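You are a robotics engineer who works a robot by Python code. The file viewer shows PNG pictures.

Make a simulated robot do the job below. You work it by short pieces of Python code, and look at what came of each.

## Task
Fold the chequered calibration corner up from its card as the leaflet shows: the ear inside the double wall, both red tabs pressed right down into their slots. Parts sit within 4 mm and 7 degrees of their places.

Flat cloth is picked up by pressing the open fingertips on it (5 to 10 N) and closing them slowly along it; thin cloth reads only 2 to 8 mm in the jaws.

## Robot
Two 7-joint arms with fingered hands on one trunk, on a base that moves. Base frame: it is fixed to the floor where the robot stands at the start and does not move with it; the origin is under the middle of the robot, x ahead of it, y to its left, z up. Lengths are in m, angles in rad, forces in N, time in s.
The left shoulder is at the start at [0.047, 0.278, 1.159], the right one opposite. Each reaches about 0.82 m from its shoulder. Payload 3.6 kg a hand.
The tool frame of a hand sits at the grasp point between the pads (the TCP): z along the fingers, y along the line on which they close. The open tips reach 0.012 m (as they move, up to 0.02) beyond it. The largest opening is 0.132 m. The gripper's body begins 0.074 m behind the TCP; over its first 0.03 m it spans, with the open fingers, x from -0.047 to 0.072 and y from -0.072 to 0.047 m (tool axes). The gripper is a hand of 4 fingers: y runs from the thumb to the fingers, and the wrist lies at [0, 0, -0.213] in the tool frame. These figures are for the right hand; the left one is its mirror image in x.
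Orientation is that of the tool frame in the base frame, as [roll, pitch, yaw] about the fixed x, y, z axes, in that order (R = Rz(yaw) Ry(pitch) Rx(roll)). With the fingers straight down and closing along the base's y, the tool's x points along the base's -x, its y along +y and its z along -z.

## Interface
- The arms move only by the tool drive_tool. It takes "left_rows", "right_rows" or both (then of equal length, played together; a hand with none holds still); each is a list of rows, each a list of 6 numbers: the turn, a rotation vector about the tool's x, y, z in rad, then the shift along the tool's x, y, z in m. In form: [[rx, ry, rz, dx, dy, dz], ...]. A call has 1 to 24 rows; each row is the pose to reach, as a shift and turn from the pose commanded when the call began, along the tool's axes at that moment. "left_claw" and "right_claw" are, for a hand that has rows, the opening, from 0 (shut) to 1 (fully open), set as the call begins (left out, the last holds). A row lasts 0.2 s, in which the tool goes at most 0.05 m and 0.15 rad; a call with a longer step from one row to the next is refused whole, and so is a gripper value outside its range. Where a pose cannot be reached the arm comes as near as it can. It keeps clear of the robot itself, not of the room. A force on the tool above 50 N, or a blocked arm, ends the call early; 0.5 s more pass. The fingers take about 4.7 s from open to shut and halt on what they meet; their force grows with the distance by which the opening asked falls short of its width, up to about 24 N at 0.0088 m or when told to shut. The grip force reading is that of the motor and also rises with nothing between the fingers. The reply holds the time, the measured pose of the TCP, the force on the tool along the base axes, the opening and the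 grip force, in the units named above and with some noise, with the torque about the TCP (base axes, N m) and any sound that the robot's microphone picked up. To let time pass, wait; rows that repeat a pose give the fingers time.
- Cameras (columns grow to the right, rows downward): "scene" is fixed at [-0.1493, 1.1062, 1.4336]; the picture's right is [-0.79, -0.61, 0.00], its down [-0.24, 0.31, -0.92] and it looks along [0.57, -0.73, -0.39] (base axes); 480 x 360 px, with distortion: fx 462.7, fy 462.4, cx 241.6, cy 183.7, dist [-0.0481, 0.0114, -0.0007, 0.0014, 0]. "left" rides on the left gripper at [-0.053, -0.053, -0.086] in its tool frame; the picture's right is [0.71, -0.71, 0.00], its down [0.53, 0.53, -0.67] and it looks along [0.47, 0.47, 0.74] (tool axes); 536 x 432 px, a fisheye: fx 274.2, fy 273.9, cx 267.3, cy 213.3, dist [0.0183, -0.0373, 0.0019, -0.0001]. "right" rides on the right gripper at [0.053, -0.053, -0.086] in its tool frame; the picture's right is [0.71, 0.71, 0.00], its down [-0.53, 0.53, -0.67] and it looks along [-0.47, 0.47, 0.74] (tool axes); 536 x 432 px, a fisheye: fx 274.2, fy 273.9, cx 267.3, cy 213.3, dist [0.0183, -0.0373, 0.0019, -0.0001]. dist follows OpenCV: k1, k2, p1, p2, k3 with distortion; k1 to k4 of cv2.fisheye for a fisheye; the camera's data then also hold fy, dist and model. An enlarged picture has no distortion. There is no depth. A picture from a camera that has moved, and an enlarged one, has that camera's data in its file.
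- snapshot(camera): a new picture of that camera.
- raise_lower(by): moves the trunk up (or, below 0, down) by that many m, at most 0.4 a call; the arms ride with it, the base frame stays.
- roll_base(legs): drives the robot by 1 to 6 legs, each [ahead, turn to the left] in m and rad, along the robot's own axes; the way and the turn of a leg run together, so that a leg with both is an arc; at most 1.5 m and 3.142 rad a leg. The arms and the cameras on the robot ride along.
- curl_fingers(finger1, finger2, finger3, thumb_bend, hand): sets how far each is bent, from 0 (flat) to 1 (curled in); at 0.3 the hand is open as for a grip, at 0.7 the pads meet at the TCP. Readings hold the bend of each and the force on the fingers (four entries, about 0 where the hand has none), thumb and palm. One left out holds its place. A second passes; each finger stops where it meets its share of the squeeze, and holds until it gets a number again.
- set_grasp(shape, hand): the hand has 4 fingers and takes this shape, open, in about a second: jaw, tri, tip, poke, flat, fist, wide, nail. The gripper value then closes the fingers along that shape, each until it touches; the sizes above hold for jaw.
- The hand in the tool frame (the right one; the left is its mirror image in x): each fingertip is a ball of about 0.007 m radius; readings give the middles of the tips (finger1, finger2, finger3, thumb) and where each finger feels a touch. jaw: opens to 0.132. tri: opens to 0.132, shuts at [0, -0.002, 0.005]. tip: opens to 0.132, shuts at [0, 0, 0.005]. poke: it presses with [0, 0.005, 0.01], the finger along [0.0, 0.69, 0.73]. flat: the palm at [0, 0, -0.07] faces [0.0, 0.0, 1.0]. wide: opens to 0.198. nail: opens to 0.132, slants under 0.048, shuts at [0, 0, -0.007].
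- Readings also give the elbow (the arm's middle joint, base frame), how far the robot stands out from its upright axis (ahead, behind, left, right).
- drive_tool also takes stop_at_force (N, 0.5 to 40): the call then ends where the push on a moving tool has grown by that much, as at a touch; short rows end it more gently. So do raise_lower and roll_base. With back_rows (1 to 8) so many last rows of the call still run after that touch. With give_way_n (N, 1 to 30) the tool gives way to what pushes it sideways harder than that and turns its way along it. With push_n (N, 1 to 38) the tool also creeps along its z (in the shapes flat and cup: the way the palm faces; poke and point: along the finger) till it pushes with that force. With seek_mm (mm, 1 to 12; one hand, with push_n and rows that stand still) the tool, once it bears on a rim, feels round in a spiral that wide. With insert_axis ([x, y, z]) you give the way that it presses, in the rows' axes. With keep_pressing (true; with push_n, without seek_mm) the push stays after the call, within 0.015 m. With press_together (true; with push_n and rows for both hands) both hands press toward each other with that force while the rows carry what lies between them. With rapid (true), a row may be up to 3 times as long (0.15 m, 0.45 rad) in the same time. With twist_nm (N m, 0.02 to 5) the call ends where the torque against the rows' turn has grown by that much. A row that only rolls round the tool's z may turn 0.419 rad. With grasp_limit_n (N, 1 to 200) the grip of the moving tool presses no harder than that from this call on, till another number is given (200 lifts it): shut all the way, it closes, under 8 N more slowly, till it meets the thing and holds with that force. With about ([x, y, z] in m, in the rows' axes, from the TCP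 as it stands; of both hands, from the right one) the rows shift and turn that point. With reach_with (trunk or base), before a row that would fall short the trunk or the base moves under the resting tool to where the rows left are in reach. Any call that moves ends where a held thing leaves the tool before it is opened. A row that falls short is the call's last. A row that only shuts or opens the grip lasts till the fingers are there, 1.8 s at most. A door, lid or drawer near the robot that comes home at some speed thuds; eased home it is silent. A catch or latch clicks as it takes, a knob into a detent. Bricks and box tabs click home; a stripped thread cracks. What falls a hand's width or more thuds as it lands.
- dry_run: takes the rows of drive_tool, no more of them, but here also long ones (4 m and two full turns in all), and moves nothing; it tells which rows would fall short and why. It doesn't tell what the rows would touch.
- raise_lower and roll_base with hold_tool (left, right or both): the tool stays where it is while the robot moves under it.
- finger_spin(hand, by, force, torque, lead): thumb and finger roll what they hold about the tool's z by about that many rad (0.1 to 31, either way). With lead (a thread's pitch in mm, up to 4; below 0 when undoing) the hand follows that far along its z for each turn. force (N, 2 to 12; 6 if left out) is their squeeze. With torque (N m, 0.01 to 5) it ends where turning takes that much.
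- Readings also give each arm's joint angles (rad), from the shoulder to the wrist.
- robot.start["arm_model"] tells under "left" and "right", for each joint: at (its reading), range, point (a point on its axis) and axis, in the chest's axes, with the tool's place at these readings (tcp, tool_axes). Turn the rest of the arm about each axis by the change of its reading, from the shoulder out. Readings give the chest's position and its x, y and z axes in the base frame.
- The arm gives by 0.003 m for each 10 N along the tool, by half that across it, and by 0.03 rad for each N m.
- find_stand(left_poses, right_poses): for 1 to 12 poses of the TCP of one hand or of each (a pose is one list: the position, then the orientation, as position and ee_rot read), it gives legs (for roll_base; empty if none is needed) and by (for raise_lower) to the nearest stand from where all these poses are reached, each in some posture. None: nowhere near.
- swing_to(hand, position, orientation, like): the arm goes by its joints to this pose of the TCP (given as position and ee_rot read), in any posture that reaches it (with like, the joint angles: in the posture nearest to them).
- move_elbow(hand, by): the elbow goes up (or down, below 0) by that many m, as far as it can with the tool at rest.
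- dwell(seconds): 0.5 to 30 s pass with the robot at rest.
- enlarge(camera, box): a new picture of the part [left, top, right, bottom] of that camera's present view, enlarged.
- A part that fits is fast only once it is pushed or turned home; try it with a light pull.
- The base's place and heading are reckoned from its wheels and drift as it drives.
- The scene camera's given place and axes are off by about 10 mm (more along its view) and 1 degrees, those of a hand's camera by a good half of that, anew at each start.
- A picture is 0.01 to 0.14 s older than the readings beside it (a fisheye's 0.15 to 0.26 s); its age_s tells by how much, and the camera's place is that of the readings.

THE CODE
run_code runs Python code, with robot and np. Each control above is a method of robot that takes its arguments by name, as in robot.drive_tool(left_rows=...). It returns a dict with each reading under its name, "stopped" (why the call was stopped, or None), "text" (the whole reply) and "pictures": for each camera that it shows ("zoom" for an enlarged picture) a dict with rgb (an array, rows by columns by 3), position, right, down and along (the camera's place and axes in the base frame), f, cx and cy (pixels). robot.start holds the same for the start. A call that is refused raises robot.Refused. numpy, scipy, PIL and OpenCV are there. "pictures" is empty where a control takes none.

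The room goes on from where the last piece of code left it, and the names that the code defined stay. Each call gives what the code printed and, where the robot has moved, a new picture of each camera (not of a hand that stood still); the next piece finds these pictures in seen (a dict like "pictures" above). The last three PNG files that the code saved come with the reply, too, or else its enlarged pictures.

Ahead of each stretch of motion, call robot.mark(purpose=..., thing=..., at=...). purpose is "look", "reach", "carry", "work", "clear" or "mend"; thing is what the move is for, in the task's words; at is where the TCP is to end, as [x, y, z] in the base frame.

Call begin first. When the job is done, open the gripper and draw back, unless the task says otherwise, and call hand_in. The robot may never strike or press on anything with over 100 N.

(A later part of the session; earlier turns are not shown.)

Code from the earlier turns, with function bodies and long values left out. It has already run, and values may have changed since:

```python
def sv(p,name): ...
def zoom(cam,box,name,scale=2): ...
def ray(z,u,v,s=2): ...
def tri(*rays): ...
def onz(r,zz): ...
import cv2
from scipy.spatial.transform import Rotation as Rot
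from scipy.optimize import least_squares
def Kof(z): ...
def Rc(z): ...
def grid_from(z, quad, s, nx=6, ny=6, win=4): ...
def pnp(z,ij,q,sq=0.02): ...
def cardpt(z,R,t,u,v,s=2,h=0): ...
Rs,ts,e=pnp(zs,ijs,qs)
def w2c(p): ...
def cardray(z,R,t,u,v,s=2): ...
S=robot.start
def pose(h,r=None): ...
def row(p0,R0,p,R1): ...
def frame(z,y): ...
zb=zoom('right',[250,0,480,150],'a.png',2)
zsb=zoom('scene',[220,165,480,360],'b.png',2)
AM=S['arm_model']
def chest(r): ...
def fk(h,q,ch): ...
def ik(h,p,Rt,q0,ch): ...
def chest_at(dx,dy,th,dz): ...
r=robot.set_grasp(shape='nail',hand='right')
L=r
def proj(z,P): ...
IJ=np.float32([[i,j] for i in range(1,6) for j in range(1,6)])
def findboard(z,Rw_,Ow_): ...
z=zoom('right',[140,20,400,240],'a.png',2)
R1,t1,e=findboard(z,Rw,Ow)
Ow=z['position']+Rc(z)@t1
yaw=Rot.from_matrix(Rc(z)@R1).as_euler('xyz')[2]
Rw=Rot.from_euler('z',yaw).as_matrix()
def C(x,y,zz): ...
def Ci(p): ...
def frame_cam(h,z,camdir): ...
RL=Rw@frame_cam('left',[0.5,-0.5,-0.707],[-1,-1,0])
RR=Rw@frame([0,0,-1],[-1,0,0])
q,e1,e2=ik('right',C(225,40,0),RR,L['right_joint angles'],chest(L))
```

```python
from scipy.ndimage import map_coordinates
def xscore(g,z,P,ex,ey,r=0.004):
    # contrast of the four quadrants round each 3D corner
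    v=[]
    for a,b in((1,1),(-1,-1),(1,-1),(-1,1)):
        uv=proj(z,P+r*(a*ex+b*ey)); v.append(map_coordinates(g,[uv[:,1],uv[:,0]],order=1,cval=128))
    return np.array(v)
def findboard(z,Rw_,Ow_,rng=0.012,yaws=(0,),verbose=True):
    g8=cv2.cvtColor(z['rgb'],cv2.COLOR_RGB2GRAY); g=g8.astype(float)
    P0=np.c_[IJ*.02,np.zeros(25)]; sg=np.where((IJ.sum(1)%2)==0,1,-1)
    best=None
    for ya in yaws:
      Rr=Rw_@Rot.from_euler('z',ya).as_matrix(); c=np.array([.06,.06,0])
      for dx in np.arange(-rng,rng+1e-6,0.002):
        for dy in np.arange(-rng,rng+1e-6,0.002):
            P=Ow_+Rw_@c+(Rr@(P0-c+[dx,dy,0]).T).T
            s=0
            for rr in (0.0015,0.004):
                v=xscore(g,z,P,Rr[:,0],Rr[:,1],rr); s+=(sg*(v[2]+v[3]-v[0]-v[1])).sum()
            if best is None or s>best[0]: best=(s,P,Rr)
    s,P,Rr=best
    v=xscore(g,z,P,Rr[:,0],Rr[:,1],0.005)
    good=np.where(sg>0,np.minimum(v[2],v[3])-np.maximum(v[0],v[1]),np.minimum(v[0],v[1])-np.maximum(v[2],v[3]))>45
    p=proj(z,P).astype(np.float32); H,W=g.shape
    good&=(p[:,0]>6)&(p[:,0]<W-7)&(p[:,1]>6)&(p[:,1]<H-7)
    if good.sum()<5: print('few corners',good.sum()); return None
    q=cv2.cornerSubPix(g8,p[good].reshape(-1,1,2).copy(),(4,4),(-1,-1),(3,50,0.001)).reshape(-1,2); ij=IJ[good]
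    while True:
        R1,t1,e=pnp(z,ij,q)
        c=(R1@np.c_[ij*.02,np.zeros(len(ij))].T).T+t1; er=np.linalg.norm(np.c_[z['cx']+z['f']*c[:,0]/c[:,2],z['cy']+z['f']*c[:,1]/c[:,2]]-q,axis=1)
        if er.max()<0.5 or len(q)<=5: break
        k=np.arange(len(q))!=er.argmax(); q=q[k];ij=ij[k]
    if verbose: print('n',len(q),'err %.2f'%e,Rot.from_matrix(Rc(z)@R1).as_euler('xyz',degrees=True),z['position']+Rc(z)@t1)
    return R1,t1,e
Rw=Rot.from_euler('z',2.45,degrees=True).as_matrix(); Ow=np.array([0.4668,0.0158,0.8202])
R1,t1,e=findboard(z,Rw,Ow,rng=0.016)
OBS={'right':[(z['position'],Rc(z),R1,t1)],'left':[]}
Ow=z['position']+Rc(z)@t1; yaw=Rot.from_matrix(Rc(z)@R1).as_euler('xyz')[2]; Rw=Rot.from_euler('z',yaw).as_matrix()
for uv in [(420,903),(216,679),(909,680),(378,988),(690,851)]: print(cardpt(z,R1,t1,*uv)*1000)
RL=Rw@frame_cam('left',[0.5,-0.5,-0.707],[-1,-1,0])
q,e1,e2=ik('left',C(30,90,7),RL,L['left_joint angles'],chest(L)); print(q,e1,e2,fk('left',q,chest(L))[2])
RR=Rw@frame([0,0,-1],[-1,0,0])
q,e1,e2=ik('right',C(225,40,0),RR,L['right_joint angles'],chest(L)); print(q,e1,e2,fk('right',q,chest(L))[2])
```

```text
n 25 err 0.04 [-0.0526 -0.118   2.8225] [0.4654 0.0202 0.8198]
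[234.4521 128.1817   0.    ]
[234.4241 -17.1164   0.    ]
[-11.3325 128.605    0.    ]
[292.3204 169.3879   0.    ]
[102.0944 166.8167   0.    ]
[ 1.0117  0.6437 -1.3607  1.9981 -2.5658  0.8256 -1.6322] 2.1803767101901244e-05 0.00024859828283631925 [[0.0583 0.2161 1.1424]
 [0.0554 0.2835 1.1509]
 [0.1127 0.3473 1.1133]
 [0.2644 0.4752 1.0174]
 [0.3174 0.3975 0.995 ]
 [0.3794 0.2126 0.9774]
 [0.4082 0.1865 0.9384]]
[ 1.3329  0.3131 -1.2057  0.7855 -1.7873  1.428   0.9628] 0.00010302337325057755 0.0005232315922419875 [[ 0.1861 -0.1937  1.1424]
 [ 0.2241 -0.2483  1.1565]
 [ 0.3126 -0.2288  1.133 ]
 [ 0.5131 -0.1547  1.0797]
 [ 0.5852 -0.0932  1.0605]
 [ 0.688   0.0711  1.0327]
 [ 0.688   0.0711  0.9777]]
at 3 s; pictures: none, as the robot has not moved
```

```python
from scipy.spatial.transform import Slerp
CMD={h:pose(h,L) for h in('left','right')}
LOG=[]
def path(h,wps,n=None,ease=True,vs=0.045,ws=0.14):
    ps=[CMD[h][0]]+[np.array(w[0]) for w in wps]; Rs_=[CMD[h][1]]+[w[1] for w in wps]
    rr=Rot.from_matrix(np.array(Rs_))
    d=[max(np.linalg.norm(ps[i+1]-ps[i])/vs,(rr[i].inv()*rr[i+1]).magnitude()/ws,1e-4) for i in range(len(wps))]
    s=np.r_[0,np.cumsum(d)]
    n=n or int(min(24,max(1,np.ceil(s[-1]*(1.3 if ease else 1)))))
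    u=np.arange(1,n+1)/n
    if ease: u=0.5*u+0.5*(3*u**2-2*u**3)
    sl=Slerp(s,rr); ps=np.array(ps)
    return [(np.array([np.interp(x,s,ps[:,k]) for k in range(3)]),sl(min(x,s[-1])).as_matrix()) for x in u*s[-1]]
def tips(h,r=None):
    r=r or L; p,Rr=pose(h,r); return np.array([Ci(p+Rr@np.array(t_)) for t_ in r[h+'_fingertips']])
def rep(r,hs=('left','right')):
    if r['stopped']: print('STOP:',r['stopped'])
    for k in r:
        if k not in S and k!='pictures': print(k,':',r[k])
    for h in hs:
        print(h,'tcp(card)',Ci(r[h+'_position']).round(1),'F',r[h+'_force'],'M',r[h+'_moment'],'ff',r[h+'_finger forces'],'w',r[h+'_width'])
def drive(left=None,right=None,dry=False,quiet=False,**kw):
    global L
    a={}
    for h,pp in(('left',left),('right',right)):
        if pp is not None: a[h+'_rows']=[[float(x) for x in row(*CMD[h],*q)] for q in pp]
    if dry:
        r=robot.dry_run(**a); print(r['text']); return r
    r=robot.drive_tool(**a,**kw); L=r; LOG.append({k:v for k,v in r.items() if k!='pictures'})
    for h,pp in(('left',left),('right',right)):
        if pp is not None:
            CMD[h]=pp[-1] if not(r['stopped'] or 'push_n' in kw or 'give_way_n' in kw) else pose(h,r)
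    if not quiet: rep(r)
    return r
pl=path('left',[(C(22,98,35),RL)],n=20); pr=path('right',[(C(225,35,35),RR)],n=20)
r=drive(pl,pr,dry=True)
if 'every row is in reach' in r['text']:
    robot.mark(purpose='reach',thing='card: floor panel and far edge of the chequered wall',at=list(C(225,35,35)))
    drive(pl,pr,left_claw=0.25,right_claw=0.22)
    for h in('left','right'): print(L[h+'_fingertips'],L[h+'_bend'],tips(h).round(1))
```

```text
every row is in reach
left fingertips at the last pose, as now bent (base frame): [[0.476, 0.054, 0.888], [0.546, 0.131, 0.889], [0.492, 0.18, 0.816], [0.422, 0.103, 0.815]]
right fingertips at the last pose, as now bent (base frame): [[0.691, -0.026, 0.862], [0.614, 0.063, 0.851], [0.682, 0.16, 0.862], [0.759, 0.07, 0.851]]
left joints allow a turn about the tool's z of : [2.094, -3.665]
right joints allow a turn about the tool's z of : [1.92, -4.014]
left tcp(card) [22.3 97.1 36.1] F [-0.5, 0.2, 0.2] M [0.01, 0.01, 0.01] ff [0.0, 0.0, 0.0, 0.0, 0.0, 0.0] w 0.0336
right tcp(card) [222.1  35.3  35.9] F [-0.3, 0.1, -0.5] M [-0.05, -0.02, -0.03] ff [0.1, 0.1, 0.1, 0.0, 0.0, 0.0] w 0.0295
[[-0.023, -0.0009, 0.0054], [-0.0002, 0.0228, 0.0058], [0.0234, -0.0005, 0.0051], [0.0002, -0.0232, 0.0044]] [0.6, 0.6, 0.6, 0.6] [[ 20.9  74.7  43.3]
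 [ 44.7  97.4  43.5]
 [ 27.9 114.5  20.6]
 [  4.7  91.8  21.3]]
[[0.0964, 0.0003, -0.0098], [-0.0005, 0.0211, -0.0068], [-0.0966, 0.0003, -0.0086], [-0.0003, -0.0208, -0.0073]] [0.05, 0.66, 0.05, 0.55] [[221.4 -61.   46. ]
 [201.   35.9  42.7]
 [222.2 132.   44.2]
 [242.9  35.6  43.3]]
at 8 s; pictures: scene, right, left
```

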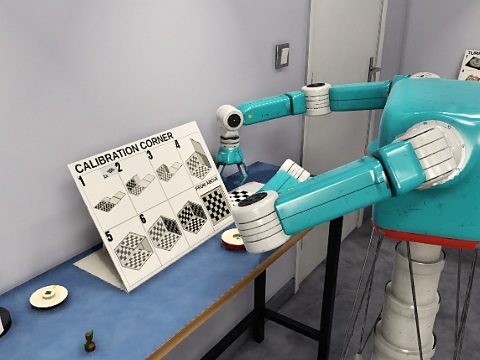

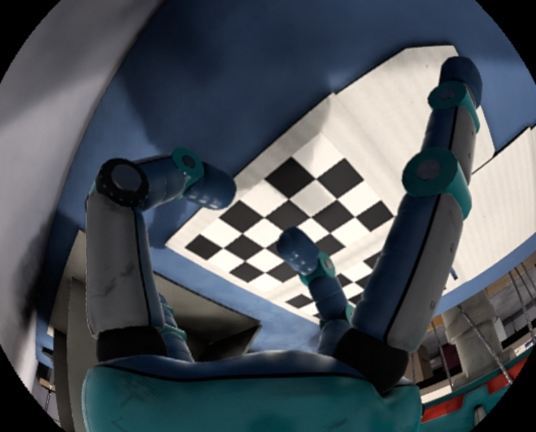

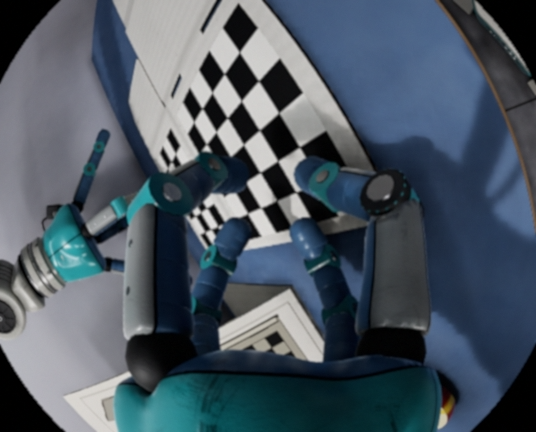

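```python
print(L['text'])
z1=zoom('right',[150,90,370,310],'a.png',2)
z2=zoom('scene',[195,140,275,200],'b.png',2)
z3=zoom('left',[100,0,380,260],'c.png',2)
o=findboard(z3,Rw,Ow,rng=0.016)
```

```text
t: 7.8
left_position: [0.4829, 0.1183, 0.8559]
left_ee_rot: [2.528, 0.521, 1.45]
left_force: [-0.5, 0.2, 0.2]
left_moment: [0.01, 0.01, 0.01]
left_width: 0.0336
left_finger_force: 0.0
left_shape: jaw
left_bend: [0.6, 0.6, 0.6, 0.6]
left_finger forces: [0.0, 0.0, 0.0, 0.0, 0.0, 0.0]
left_fingertips: [[-0.023, -0.0009, 0.0054], [-0.0002, 0.0228, 0.0058], [0.0234, -0.0005, 0.0051], [0.0002, -0.0232, 0.0044]]
left_joint angles: [1.059, 0.702, -1.332, 2.108, -2.517, 0.89, -1.602]
left_elbow: [0.2664, 0.487, 1.0362]
right_position: [0.6855, 0.0664, 0.8557]
right_ee_rot: [-3.14, -0.003, -1.526]
right_force: [-0.3, 0.1, -0.5]
right_moment: [-0.05, -0.02, -0.03]
right_width: 0.0295
right_finger_force: 0.1
right_shape: nail
right_bend: [0.05, 0.66, 0.05, 0.55]
right_finger forces: [0.1, 0.1, 0.1, 0.0, 0.0, 0.0]
right_fingertips: [[0.0964, 0.0003, -0.0098], [-0.0005, 0.0211, -0.0068], [-0.0966, 0.0003, -0.0086], [-0.0003, -0.0208, -0.0073]]
right_joint angles: [1.408, 0.405, -1.269, 0.923, -1.686, 1.464, 1.038]
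right_elbow: [0.5269, -0.1711, 1.1049]
left joints allow a turn about the tool's z of: [2.094, -3.665]
right joints allow a turn about the tool's z of: [1.92, -4.014]
trunk travel left (down, up): [-0.42, 0.256]
robot x, y, heading: [0.0981, 0.0018, 0.304]
stands out: [0.645, 0.256, 0.472, 0.362]
chest position: [0.1054, 0.0053, 1.1379]
chest axes: [[0.9541, 0.2976, -0.0331], [-0.2978, 0.9546, 0.0], [0.0316, 0.0099, 0.9995]]
n 20 err 0.03 [-0.1191 -0.4646  2.9651] [0.4679 0.0231 0.82  ]
at 8 s; pictures: a.png, b.png, c.png
```

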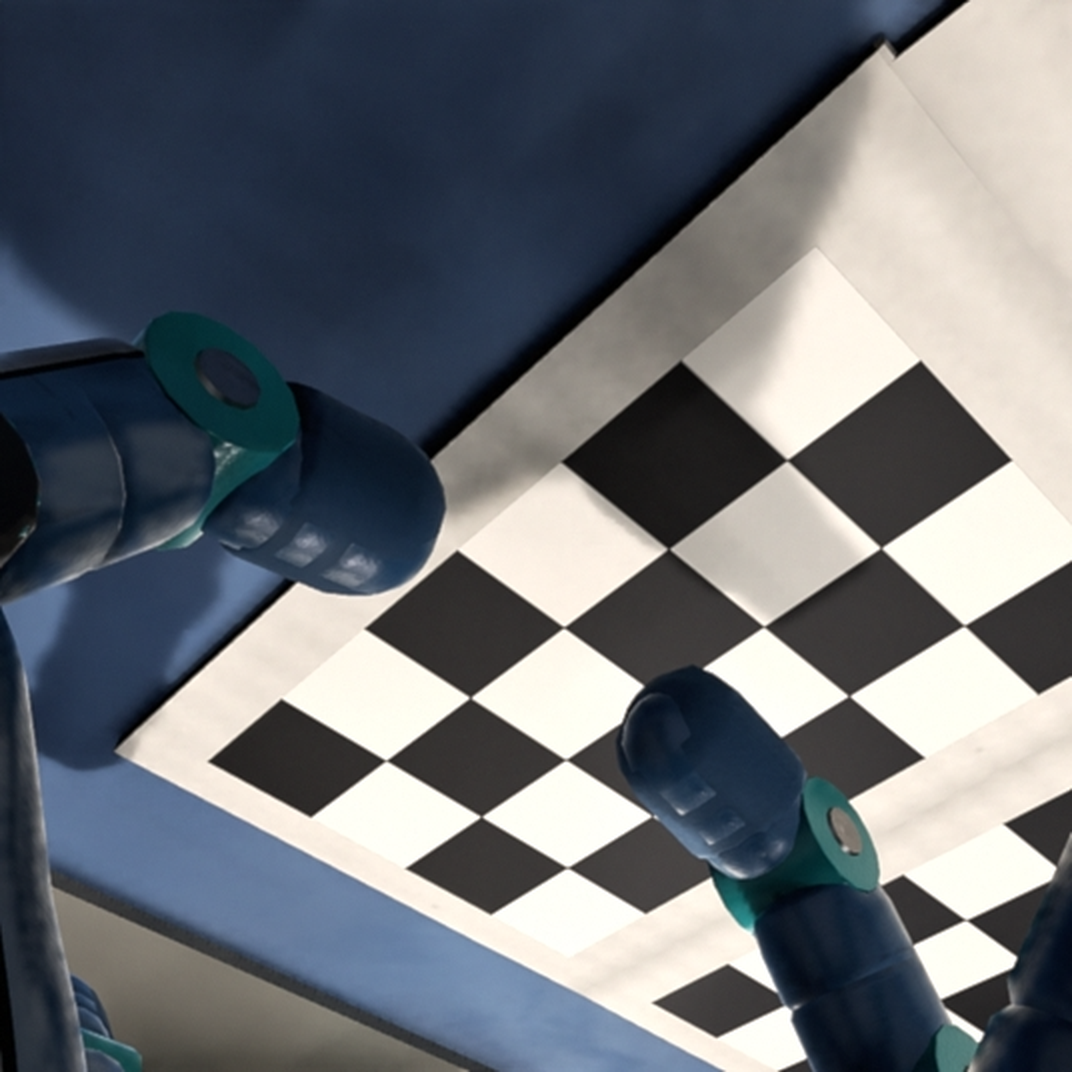

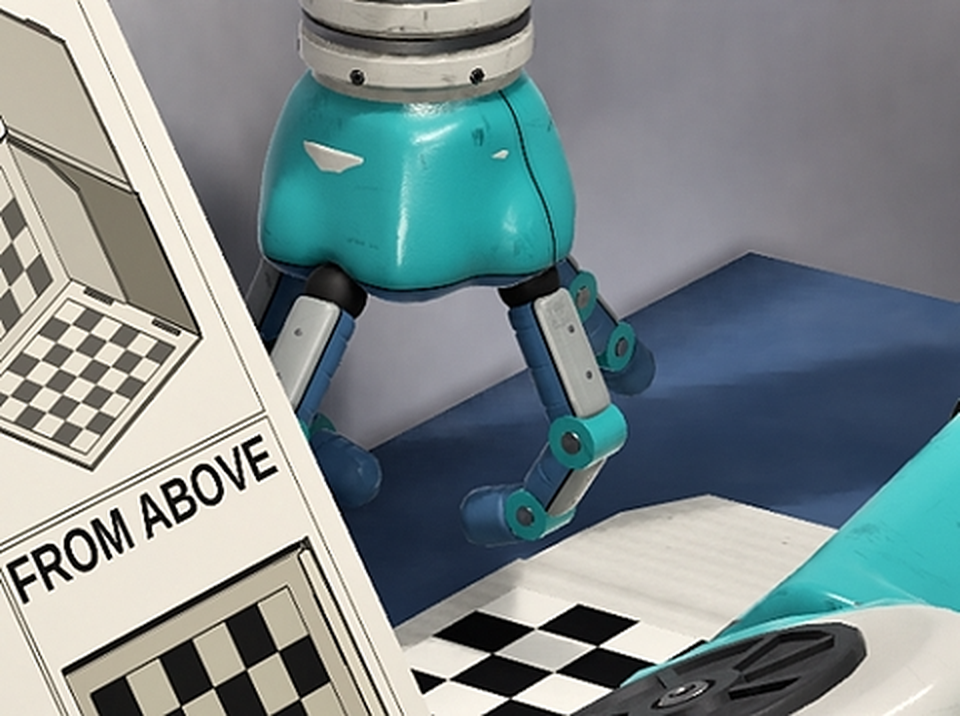

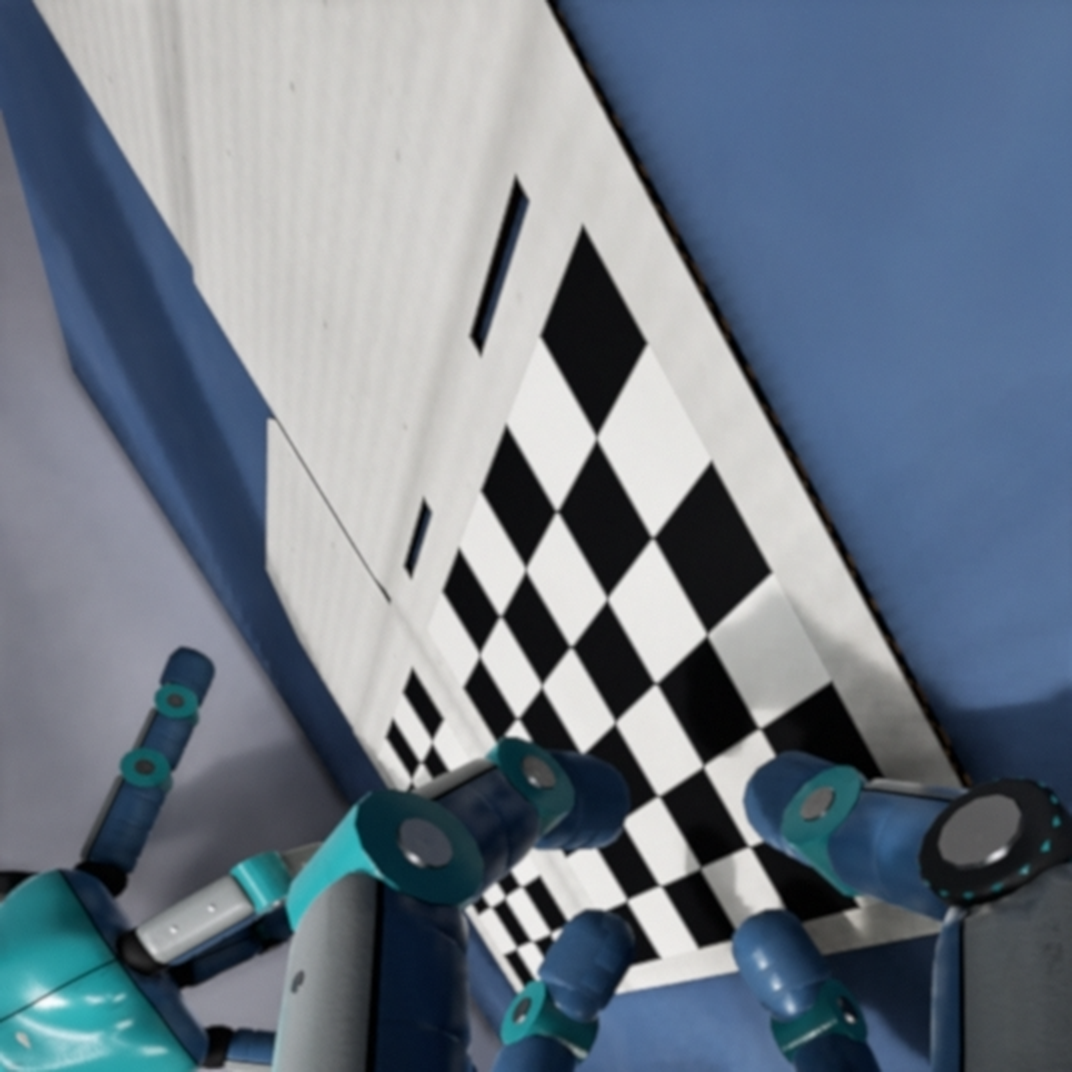

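```python
OBS['left'].append((z3['position'],Rc(z3),o[0],o[1]))
robot.mark(purpose='work',thing='floor panel of the card (hold it down)',at=list(C(30,92,20)))
r=drive(left=path('left',[(C(31,93,26),RL)],n=2,ease=False)+[(C(31,93,zz),RL) for zz in np.arange(24,11,-1.5)],stop_at_force=12)
print(tips('left').round(1))
robot.mark(purpose='reach',thing='far edge of the chequered wall',at=list(C(228,0,-2)))
L=robot.curl_fingers(finger1=0,finger2=0,finger3=0,hand='right'); rep(L)
print(L['right_fingertips'],L['right_bend'],L['right_shape'])
```

```text
STOP: stopped in row 9 (left hand): the force on the tool changed by as much as was asked; the commanded pose now lies on the row's line, as far along as the tool got
left_touch : [None, None, [0.0291, -0.0044, 0.0095], [0.0045, -0.0241, 0.0128]]
left joints allow a turn about the tool's z of : [2.094, -3.665]
stopped in row 9 (left hand) : the force on the tool changed by as much as was asked; the commanded pose now lies on the row's line, as far along as the tool got
left tcp(card) [31.6 93.9 25.6] F [0.2, 1.0, 5.2] M [0.05, 0.01, 0.01] ff [0.0, 0.0, 1.3, 0.1, 3.3, 0.0] w 0.0326
right tcp(card) [221.9  35.2  35.9] F [0.3, 0.0, 0.3] M [-0.01, 0.03, 0.01] ff [0.0, 0.0, 0.1, 0.1, 0.0, 0.0] w 0.0295
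[[ 30.1  71.4  32.9]
 [ 53.9  94.1  33.1]
 [ 38.3 111.7  10.3]
 [ 14.1  88.5  10.7]]
left_mean force : [0.71, 0.96, 4.47]
left_touch : [None, None, [0.0284, -0.004, 0.0099], [0.0045, -0.0249, 0.0119]]
right_mean force : [-0.01, -0.1, 0.09]
left tcp(card) [31.9 93.9 25.8] F [0.7, 1.2, 4.3] M [-0.01, 0.03, -0.01] ff [0.0, 0.1, 0.5, 0.1, 4.3, 0.1] w 0.0335
right tcp(card) [222.1  35.2  35.9] F [0.3, -0.4, -0.1] M [0.0, 0.0, 0.02] ff [0.0, 0.0, 0.0, 0.0, 0.0, 0.1] w 0.0869
[[0.0997, 0.0005, -0.0125], [0.0001, 0.0605, 0.0004], [-0.1001, -0.0001, -0.0133], [-0.0003, -0.0208, -0.0073]] [0.0, 0.38, 0.0, 0.53] fingers
at 12 s; pictures: scene, right, left
```

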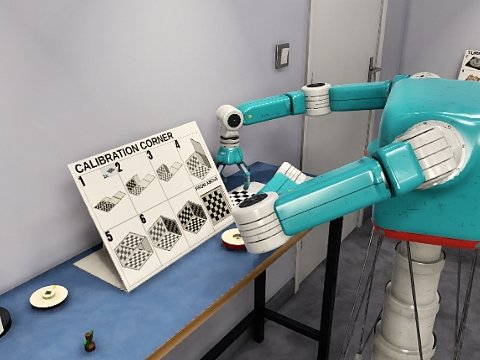

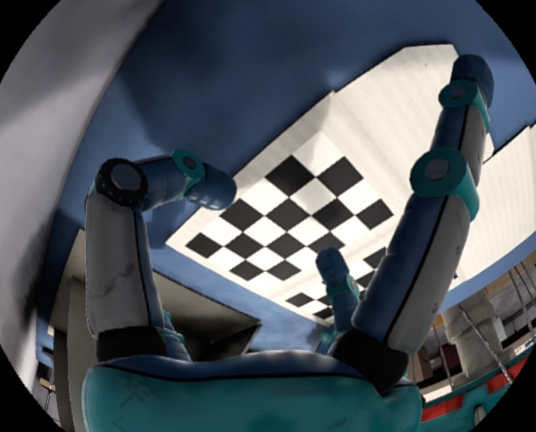

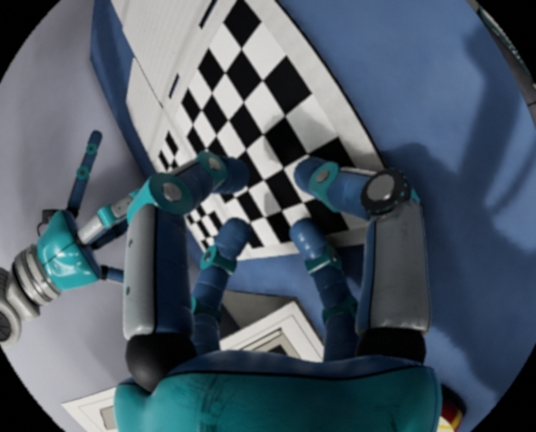

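```python
r=robot.snapshot(camera='right'); print(r['text'], [k for k in r])
sv(r['pictures']['right'],'a.png')
z1=zoom('right',[150,90,370,310],'b.png',2)
ijA,qA,e=grid_from(z1,{(4,0):(816,248),(4,6):(209,761),(1,5):(568,867),(1,1):(966,625)},2,nx=4,ny=6);print(e)
RA,tA,e=pnp(z1,ijA,qA); print(e)
c=(RA@np.c_[ijA*.02,np.zeros(len(ijA))].T).T+tA; er=np.linalg.norm(np.c_[z1['cx']+z1['f']*c[:,0]/c[:,2],z1['cy']+z1['f']*c[:,1]/c[:,2]]-qA,axis=1)
k=np.argsort(er)[:12]; RA,tA,e=pnp(z1,ijA[k],qA[k])
print(e,Rot.from_matrix(Rc(z1)@RA).as_euler('xyz',degrees=True),Ci(z1['position']+Rc(z1)@tA))
print('A pattern origin from high view',cardpt(z,R1,t1,423,604)*1000)
z3=zoom('left',[100,0,380,260],'c.png',2)
o=findboard(z3,Rw,Ow,rng=0.008)
```

```text
taken ['stopped', 'text', 'taken', 'pictures']
3.8841553
0.8378084143007245
0.6824904977160283 [-0.5561 -1.3848  2.8481] [137.9887   4.3822   0.9568]
A pattern origin from high view [142.8782   0.206    0.    ]
n 17 err 0.14 [-0.2494 -0.4765  2.9558] [0.4675 0.0225 0.8181]
at 12 s; pictures: a.png, b.png, c.png
```

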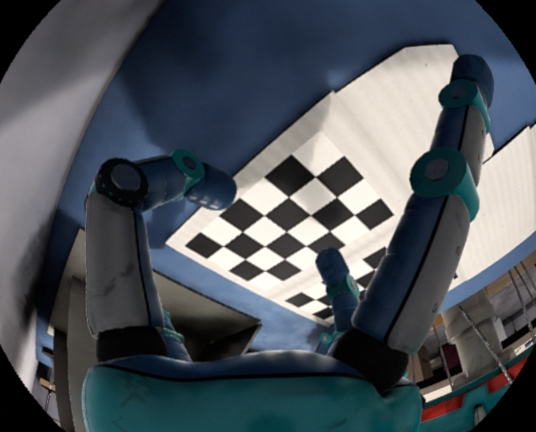

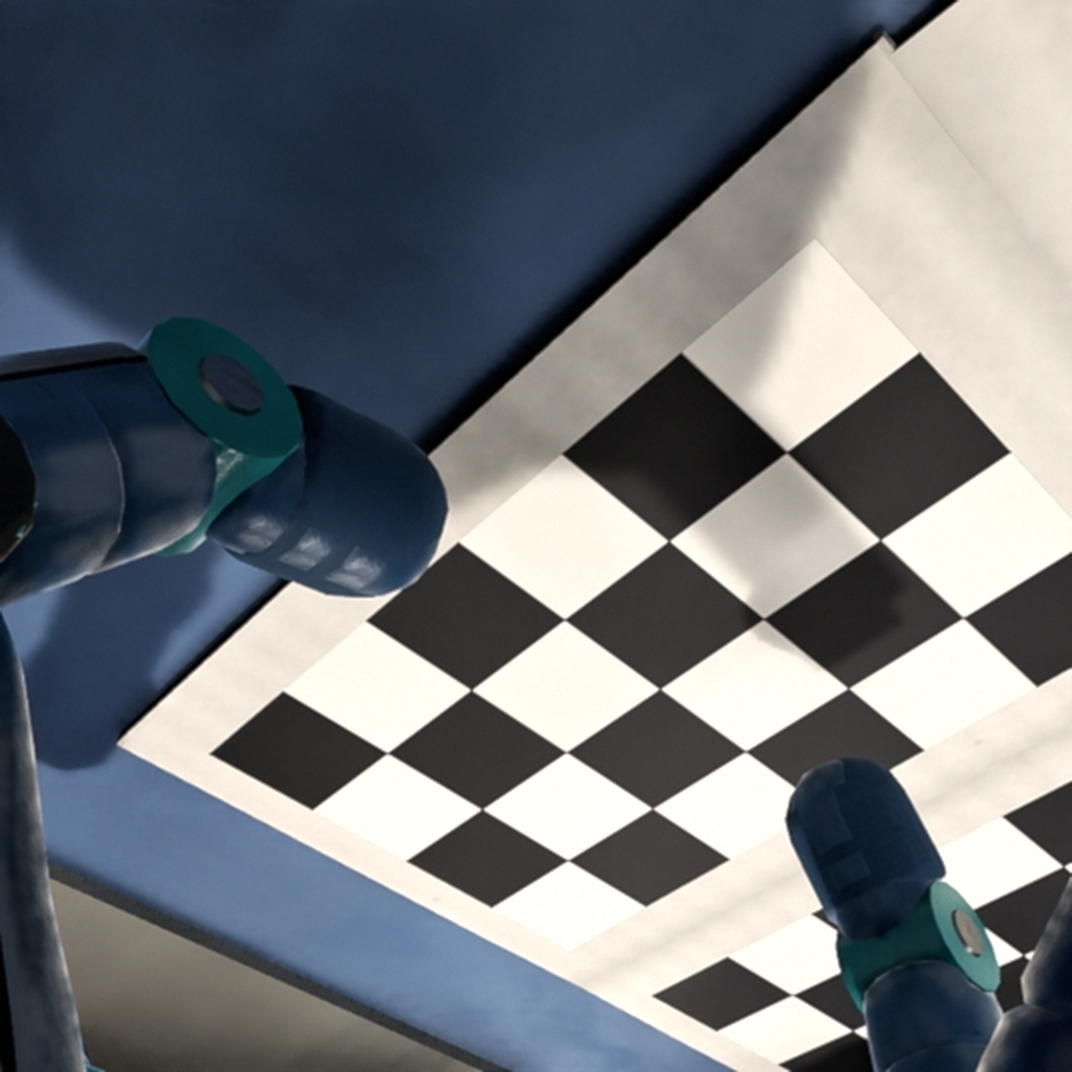

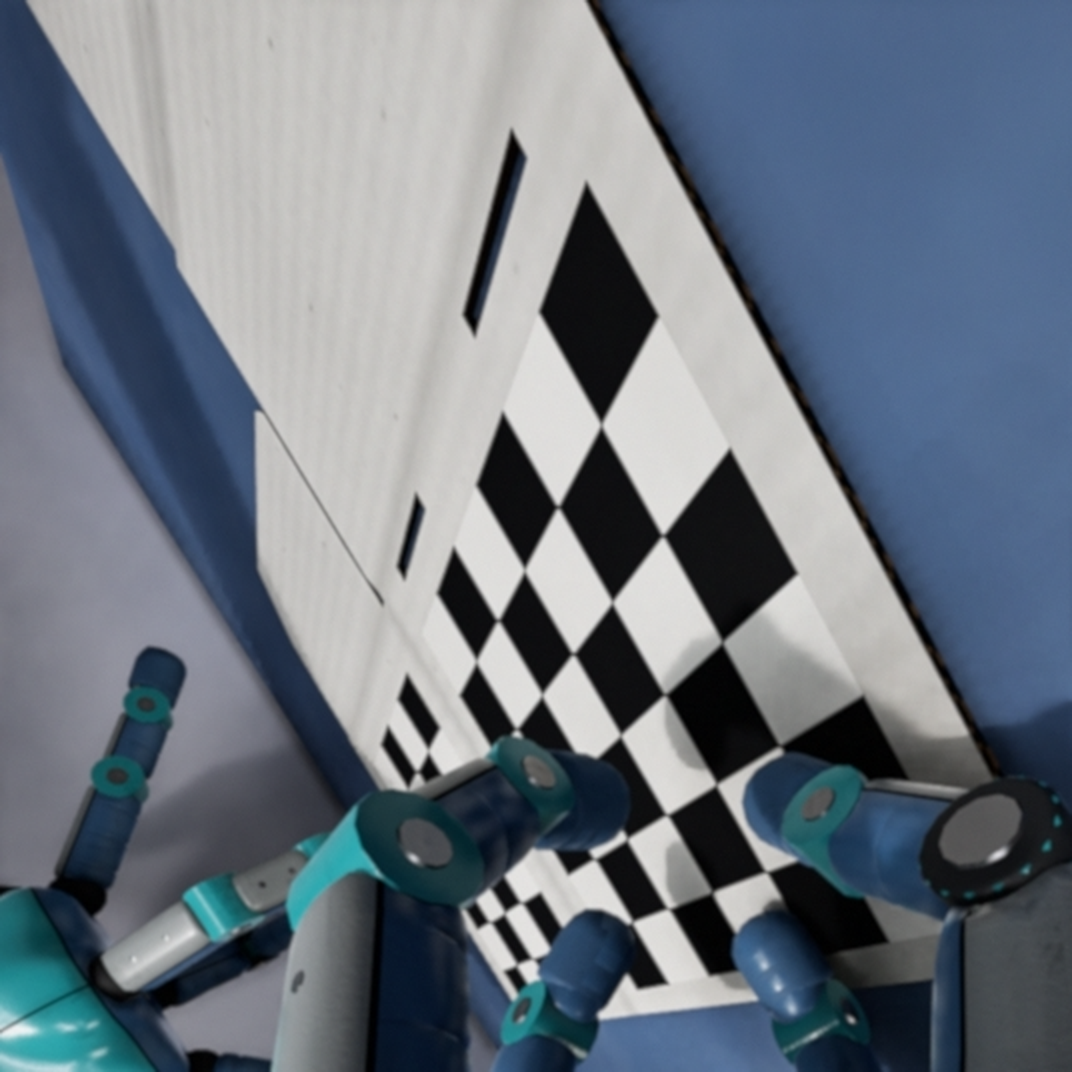

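```python
ijA,qA,e=grid_from(z1,{(3,1):(787,452),(3,5):(387,753),(1,5):(568,860),(1,1):(963,617)},2,nx=4,ny=6);print(e)
RA,tA,e=pnp(z1,ijA,qA)
print(e,Rot.from_matrix(Rc(z1)@RA).as_euler('xyz',degrees=True),Ci(z1['position']+Rc(z1)@tA))
ij0,q0,e=grid_from(z,{(0,0):(423,604),(4,6):(430,884),(0,6):(568,818),(4,0):(268,699)},2,nx=4,ny=6)
off=np.mean([cardpt(z,R1,t1,*q_,s=1)[:2]-i_*.02 for i_,q_ in zip(ij0,q0)],0); print('A offset',off*1000)
for uv in [(881,37),(118,742),(895,50)]: print(cardpt(z1,RA,tA,*uv)*1000+[off[0]*1000,0,0])
OBS['right'].append((z1['position'],Rc(z1),RA,tA-RA@np.array([off[0],0,0])))
def fitHE(obs):
    def f(x):
        dR=Rot.from_rotvec(x[:3]).as_matrix(); out=[x[:3]/0.009,x[3:6]/0.005]
        Rk=Rot.from_euler('z',x[9]).as_matrix()
        for p,Rcam,Rb,tb in obs:
            out+= [(p+Rcam@(x[3:6]+dR@(tb+Rb@[.12,.06,0]))-x[6:9]-Rk@[.12,.06,0])/0.0008, Rot.from_matrix(Rk.T@Rcam@dR@Rb).as_rotvec()/0.002]
        return np.concatenate(out)
    s=least_squares(f,np.r_[np.zeros(6),Ow,yaw]); return s.x,s.fun
x,fu=fitHE(OBS['right']); print(x,fu.round(1),Ci(x[6:9]))
p,Rr=pose('right',L); print(proj(z1,[p+Rr@np.array(t_) for t_ in L['right_fingertips']])*2)
print(Ci(CMD['right'][0]),Ci(p))
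```

```text
0.39126587
0.06103076252729299 [ 0.0159 -0.0067  2.7905] [138.1676   4.1887   1.2284]
A offset [142.96    -0.3294]
[234.8526 -17.0527   0.    ]
[234.5649 127.5452   0.    ]
[232.8762 -17.3214   0.    ]
[ 0.0002  0.0025 -0.0009  0.0031 -0.0023 -0.002   0.4606  0.019   0.8205  0.0513] [ 0.   0.3 -0.1  0.6 -0.5 -0.4  0.1 -0.1 -0.7 -0.2 -0.4  0.1 -0.1  0.1  0.7 -0.4  0.3 -0.1] [-4.8801 -0.9358  0.7253]
[[2005.8387 -322.7347]
 [ 937.8044  836.8938]
 [  46.276  1055.0386]
 [ 422.1925  500.7147]]
[225.  35.  35.] [222.1114  35.2282  35.9227]
at 12 s; pictures: none, as the robot has not moved
```

```python
HE={'right':(Rot.from_rotvec(x[:3]).as_matrix(),x[3:6].copy())}
Ow=np.array([0.4606,0.019,0.821]); yaw=0.0513; Rw=Rot.from_euler('z',yaw).as_matrix()
dR=Rc(z3).T@Rw@o[0].T; HE['left']=(dR,Rc(z3).T@(Ow-z3['position'])-dR@o[1]); print(HE['left'][1])
def corr(z,cam):
    z=dict(z); dR,dt=HE[cam]; M=Rc(z); z['position']=z['position']+M@dt; M=M@dR
    z['right'],z['down'],z['along']=M.T; return z
CMD['right']=pose('right',L)
TH=np.array(L['right_fingertips'][3])
def RRy(psi,tilt=0):
    a=np.radians(psi); return Rw@frame([0,0,-1],[-np.cos(a),np.sin(a),0])@Rot.from_euler('x',tilt,degrees=True).as_matrix()
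def thumb_at(x,y,zz,Rr): return (C(x,y,zz)-Rr@TH,Rr)
L=robot.curl_fingers(finger2=0,hand='right'); print(L['right_fingertips'],L['right_bend'])
pr=path('right',[thumb_at(251,-8,22,RRy(25))],n=6)
pl=path('left',[(CMD['left'][0]-[0,0,0.003],CMD['left'][1])],n=6)
drive(pl,pr); print(L['right_fingertips'],L['right_bend'],tips('right').round(1))
```

```text
[-0.0014 -0.0024 -0.0077]
[[0.0997, 0.0005, -0.0125], [-0.0001, 0.0843, -0.0036], [-0.1001, -0.0001, -0.0133], [-0.0003, -0.0208, -0.0073]] [0.0, 0.2, 0.0, 0.51]
left_touch : [None, None, [0.0275, -0.004, 0.0088], [0.0043, -0.0228, 0.0115]]
left joints allow a turn about the tool's z of : [2.094, -3.665]
right joints allow a turn about the tool's z of : [1.571, -4.363]
left tcp(card) [36.2 94.4 23.9] F [-1.1, 1.4, 8.5] M [-0.03, 0.06, -0.04] ff [0.0, 0.0, 0.5, 0.0, 7.5, 0.1] w 0.0326
right tcp(card) [232.3   0.9  15.7] F [0.1, 0.1, 0.3] M [-0.01, -0.01, -0.03] ff [0.1, 0.0, 0.0, 0.0, 0.0, 0.1] w 0.0869
[[0.0997, 0.0005, -0.0125], [0.0004, 0.0975, -0.0098], [-0.1001, -0.0001, -0.0133], [-0.0003, -0.0208, -0.0073]] [0.0, 0.05, 0.0, 0.51] [[189.9 -89.3  28.5]
 [143.7  41.6  25.6]
 [274.5  91.7  28.7]
 [251.3  -7.6  23. ]]
at 15 s; pictures: scene, right
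```

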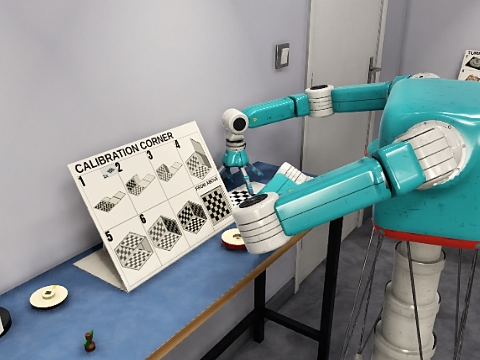

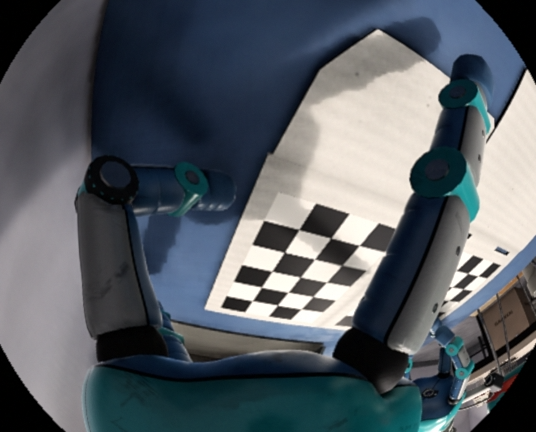

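```python
def rot_about(P,piv,axis,deg,shift=(0,0,0)):
    a=np.array(axis,float);a/=np.linalg.norm(a);Q=Rot.from_rotvec(Rw@a*np.radians(deg)).as_matrix()
    return (piv+Q@(P[0]-piv)+Rw@np.array(shift)/1000,Q@P[1])
tl=tips('left'); print(tl.round(1))
PL=rot_about(CMD['left'],C(*tl[3]),[-1,1,0],1.5,(0,0,-1))
drive(path('left',[PL],n=3),path('right',[thumb_at(250,-8,10,RRy(25))],n=3),quiet=True)
drive(right=[thumb_at(250,-8,zz,RRy(25)) for zz in np.arange(9,0,-1.)],stop_at_force=2.5)
print(L['right_fingertips'],tips('right').round(1))
z1=zoom('right',[130,90,350,310],'b.png',2)
z2=zoom('left',[40,80,220,260],'c.png',2)
```

```text
[[ 34.6  71.9  31.2]
 [ 58.5  94.5  31.4]
 [ 42.3 111.8   8.8]
 [ 19.1  88.5   9.7]]
STOP: stopped in row 7 (right hand): the force on the tool changed by as much as was asked; the commanded pose now lies on the row's line, as far along as the tool got
left_touch : [None, None, [0.031, -0.0042, 0.0103], [0.004, -0.0276, 0.0125]]
right_touch : [None, None, None, [-0.0014, -0.0191, -0.0001]]
right joints allow a turn about the tool's z of : [1.571, -4.363]
stopped in row 7 (right hand) : the force on the tool changed by as much as was asked; the commanded pose now lies on the row's line, as far along as the tool got
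left tcp(card) [36.7 93.8 27.2] F [0.4, 1.1, 5.5] M [0.03, 0.06, -0.02] ff [0.1, 0.0, 1.6, 0.0, 4.1, 0.0] w 0.0325
right tcp(card) [231.9   1.7  -1.7] F [-0.8, -0.5, 1.6] M [0.01, -0.03, -0.01] ff [0.0, 0.1, 0.1, 0.1, 1.1, 0.0] w 0.0868
[[0.0997, 0.0005, -0.0125], [0.0004, 0.0975, -0.0098], [-0.1001, -0.0001, -0.0133], [-0.0003, -0.0208, -0.0073]] [[189.7 -88.6  11.1]
 [143.2  42.2   8.2]
 [274.   92.6  11.3]
 [250.9  -6.7   5.6]]
at 18 s; pictures: scene, right, b.png, c.png
```

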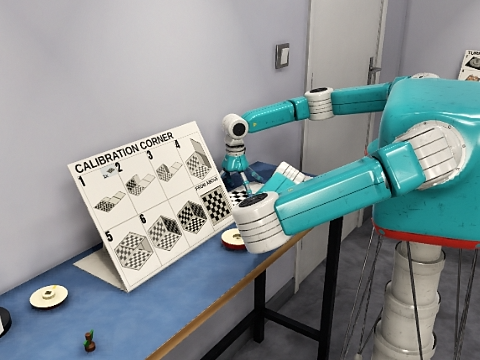

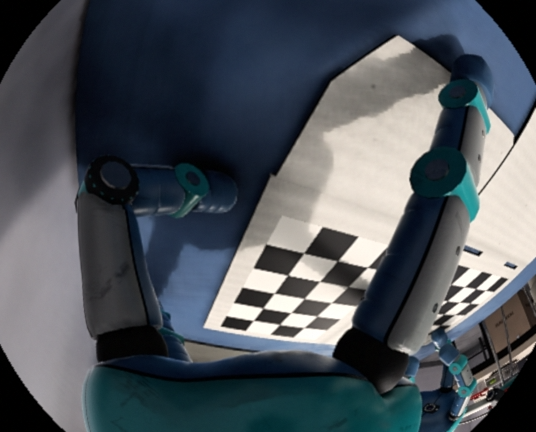

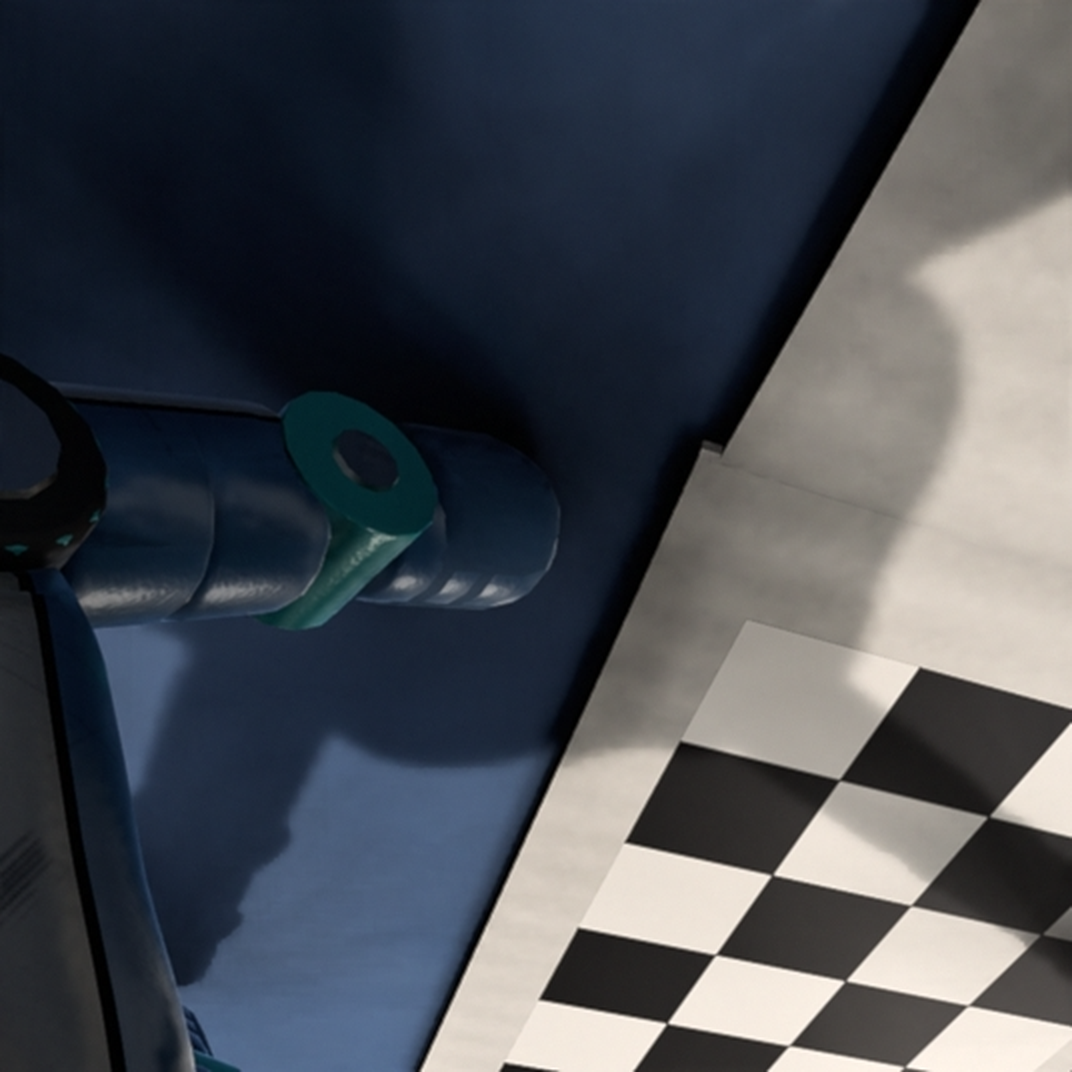

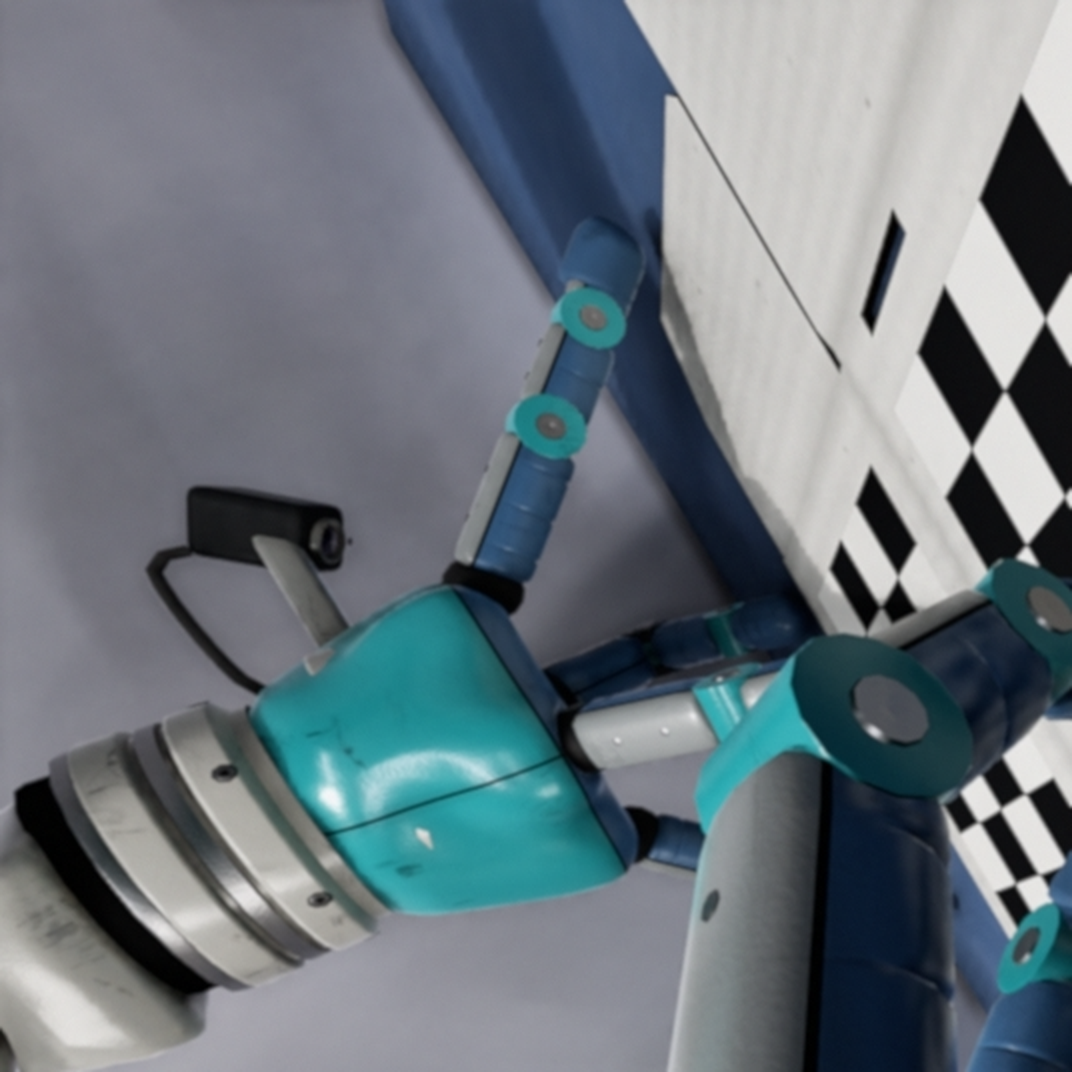

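```python
def toolpt(z,cam,u,v,xplane,ax=0):
    p,Rr=pose(cam,L); o,d=ray(corr(z,cam),u,v); o=Rr.T@(o-p); d=Rr.T@d
    return (o+d*(xplane-o[ax])/d[ax])*1000
print('now  dip',toolpt(z1,'right',365,460,0.008),'tip',toolpt(z1,'right',470,520,0))
zz_=zoom('right',[150,90,370,310],'a.png',1)
print('nail dip',toolpt(zz_,'right',226,379,0.008),'tip',toolpt(zz_,'right',355,508,0))
zp=zoom('right',[70,130,250,270],'b.png',2)
print(L['right_bend'],L['left_bend'],L['left_fingertips'],L['chest position'],[l['chest position'] for l in LOG])
print([(Ci(l['left_position']).round(1),l['left_force']) for l in LOG])
z3=zoom('left',[100,0,380,260],'c.png',1)
o=findboard(corr(z3,'left'),Rw,Ow,rng=0.008)
```

```text
now  dip [  8.     -36.0813 -18.5383] tip [  0.     -22.5276  -5.6255]
nail dip [  8.     -39.6393 -12.4302] tip [  0.     -22.927   -4.7221]
[0.0, 0.05, 0.0, 0.51] [0.6, 0.6, 0.59, 0.6] [[-0.023, -0.0009, 0.0054], [-0.0002, 0.0228, 0.0058], [0.0254, -0.0001, 0.0061], [-0.0004, -0.0247, 0.0052]] [0.105, 0.0053, 1.1379] [[0.1054, 0.0053, 1.1379], [0.1051, 0.0053, 1.1379], [0.1049, 0.0054, 1.1379], [0.1049, 0.0053, 1.1379], [0.105, 0.0053, 1.1379]]
[(array([27.4, 98. , 34.9]), [-0.5, 0.2, 0.2]), (array([36.6, 94.7, 24.4]), [0.2, 1.0, 5.2]), (array([36.2, 94.4, 23.9]), [-1.1, 1.4, 8.5]), (array([35.5, 93.1, 24.8]), [1.0, 2.8, 10.5]), (array([36.7, 93.8, 27.2]), [0.4, 1.1, 5.5])]
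n 19 err 0.09 [ 0.0667 -0.0095  3.0158] [0.4617 0.0178 0.8211]
at 18 s; pictures: a.png, b.png, c.png
```

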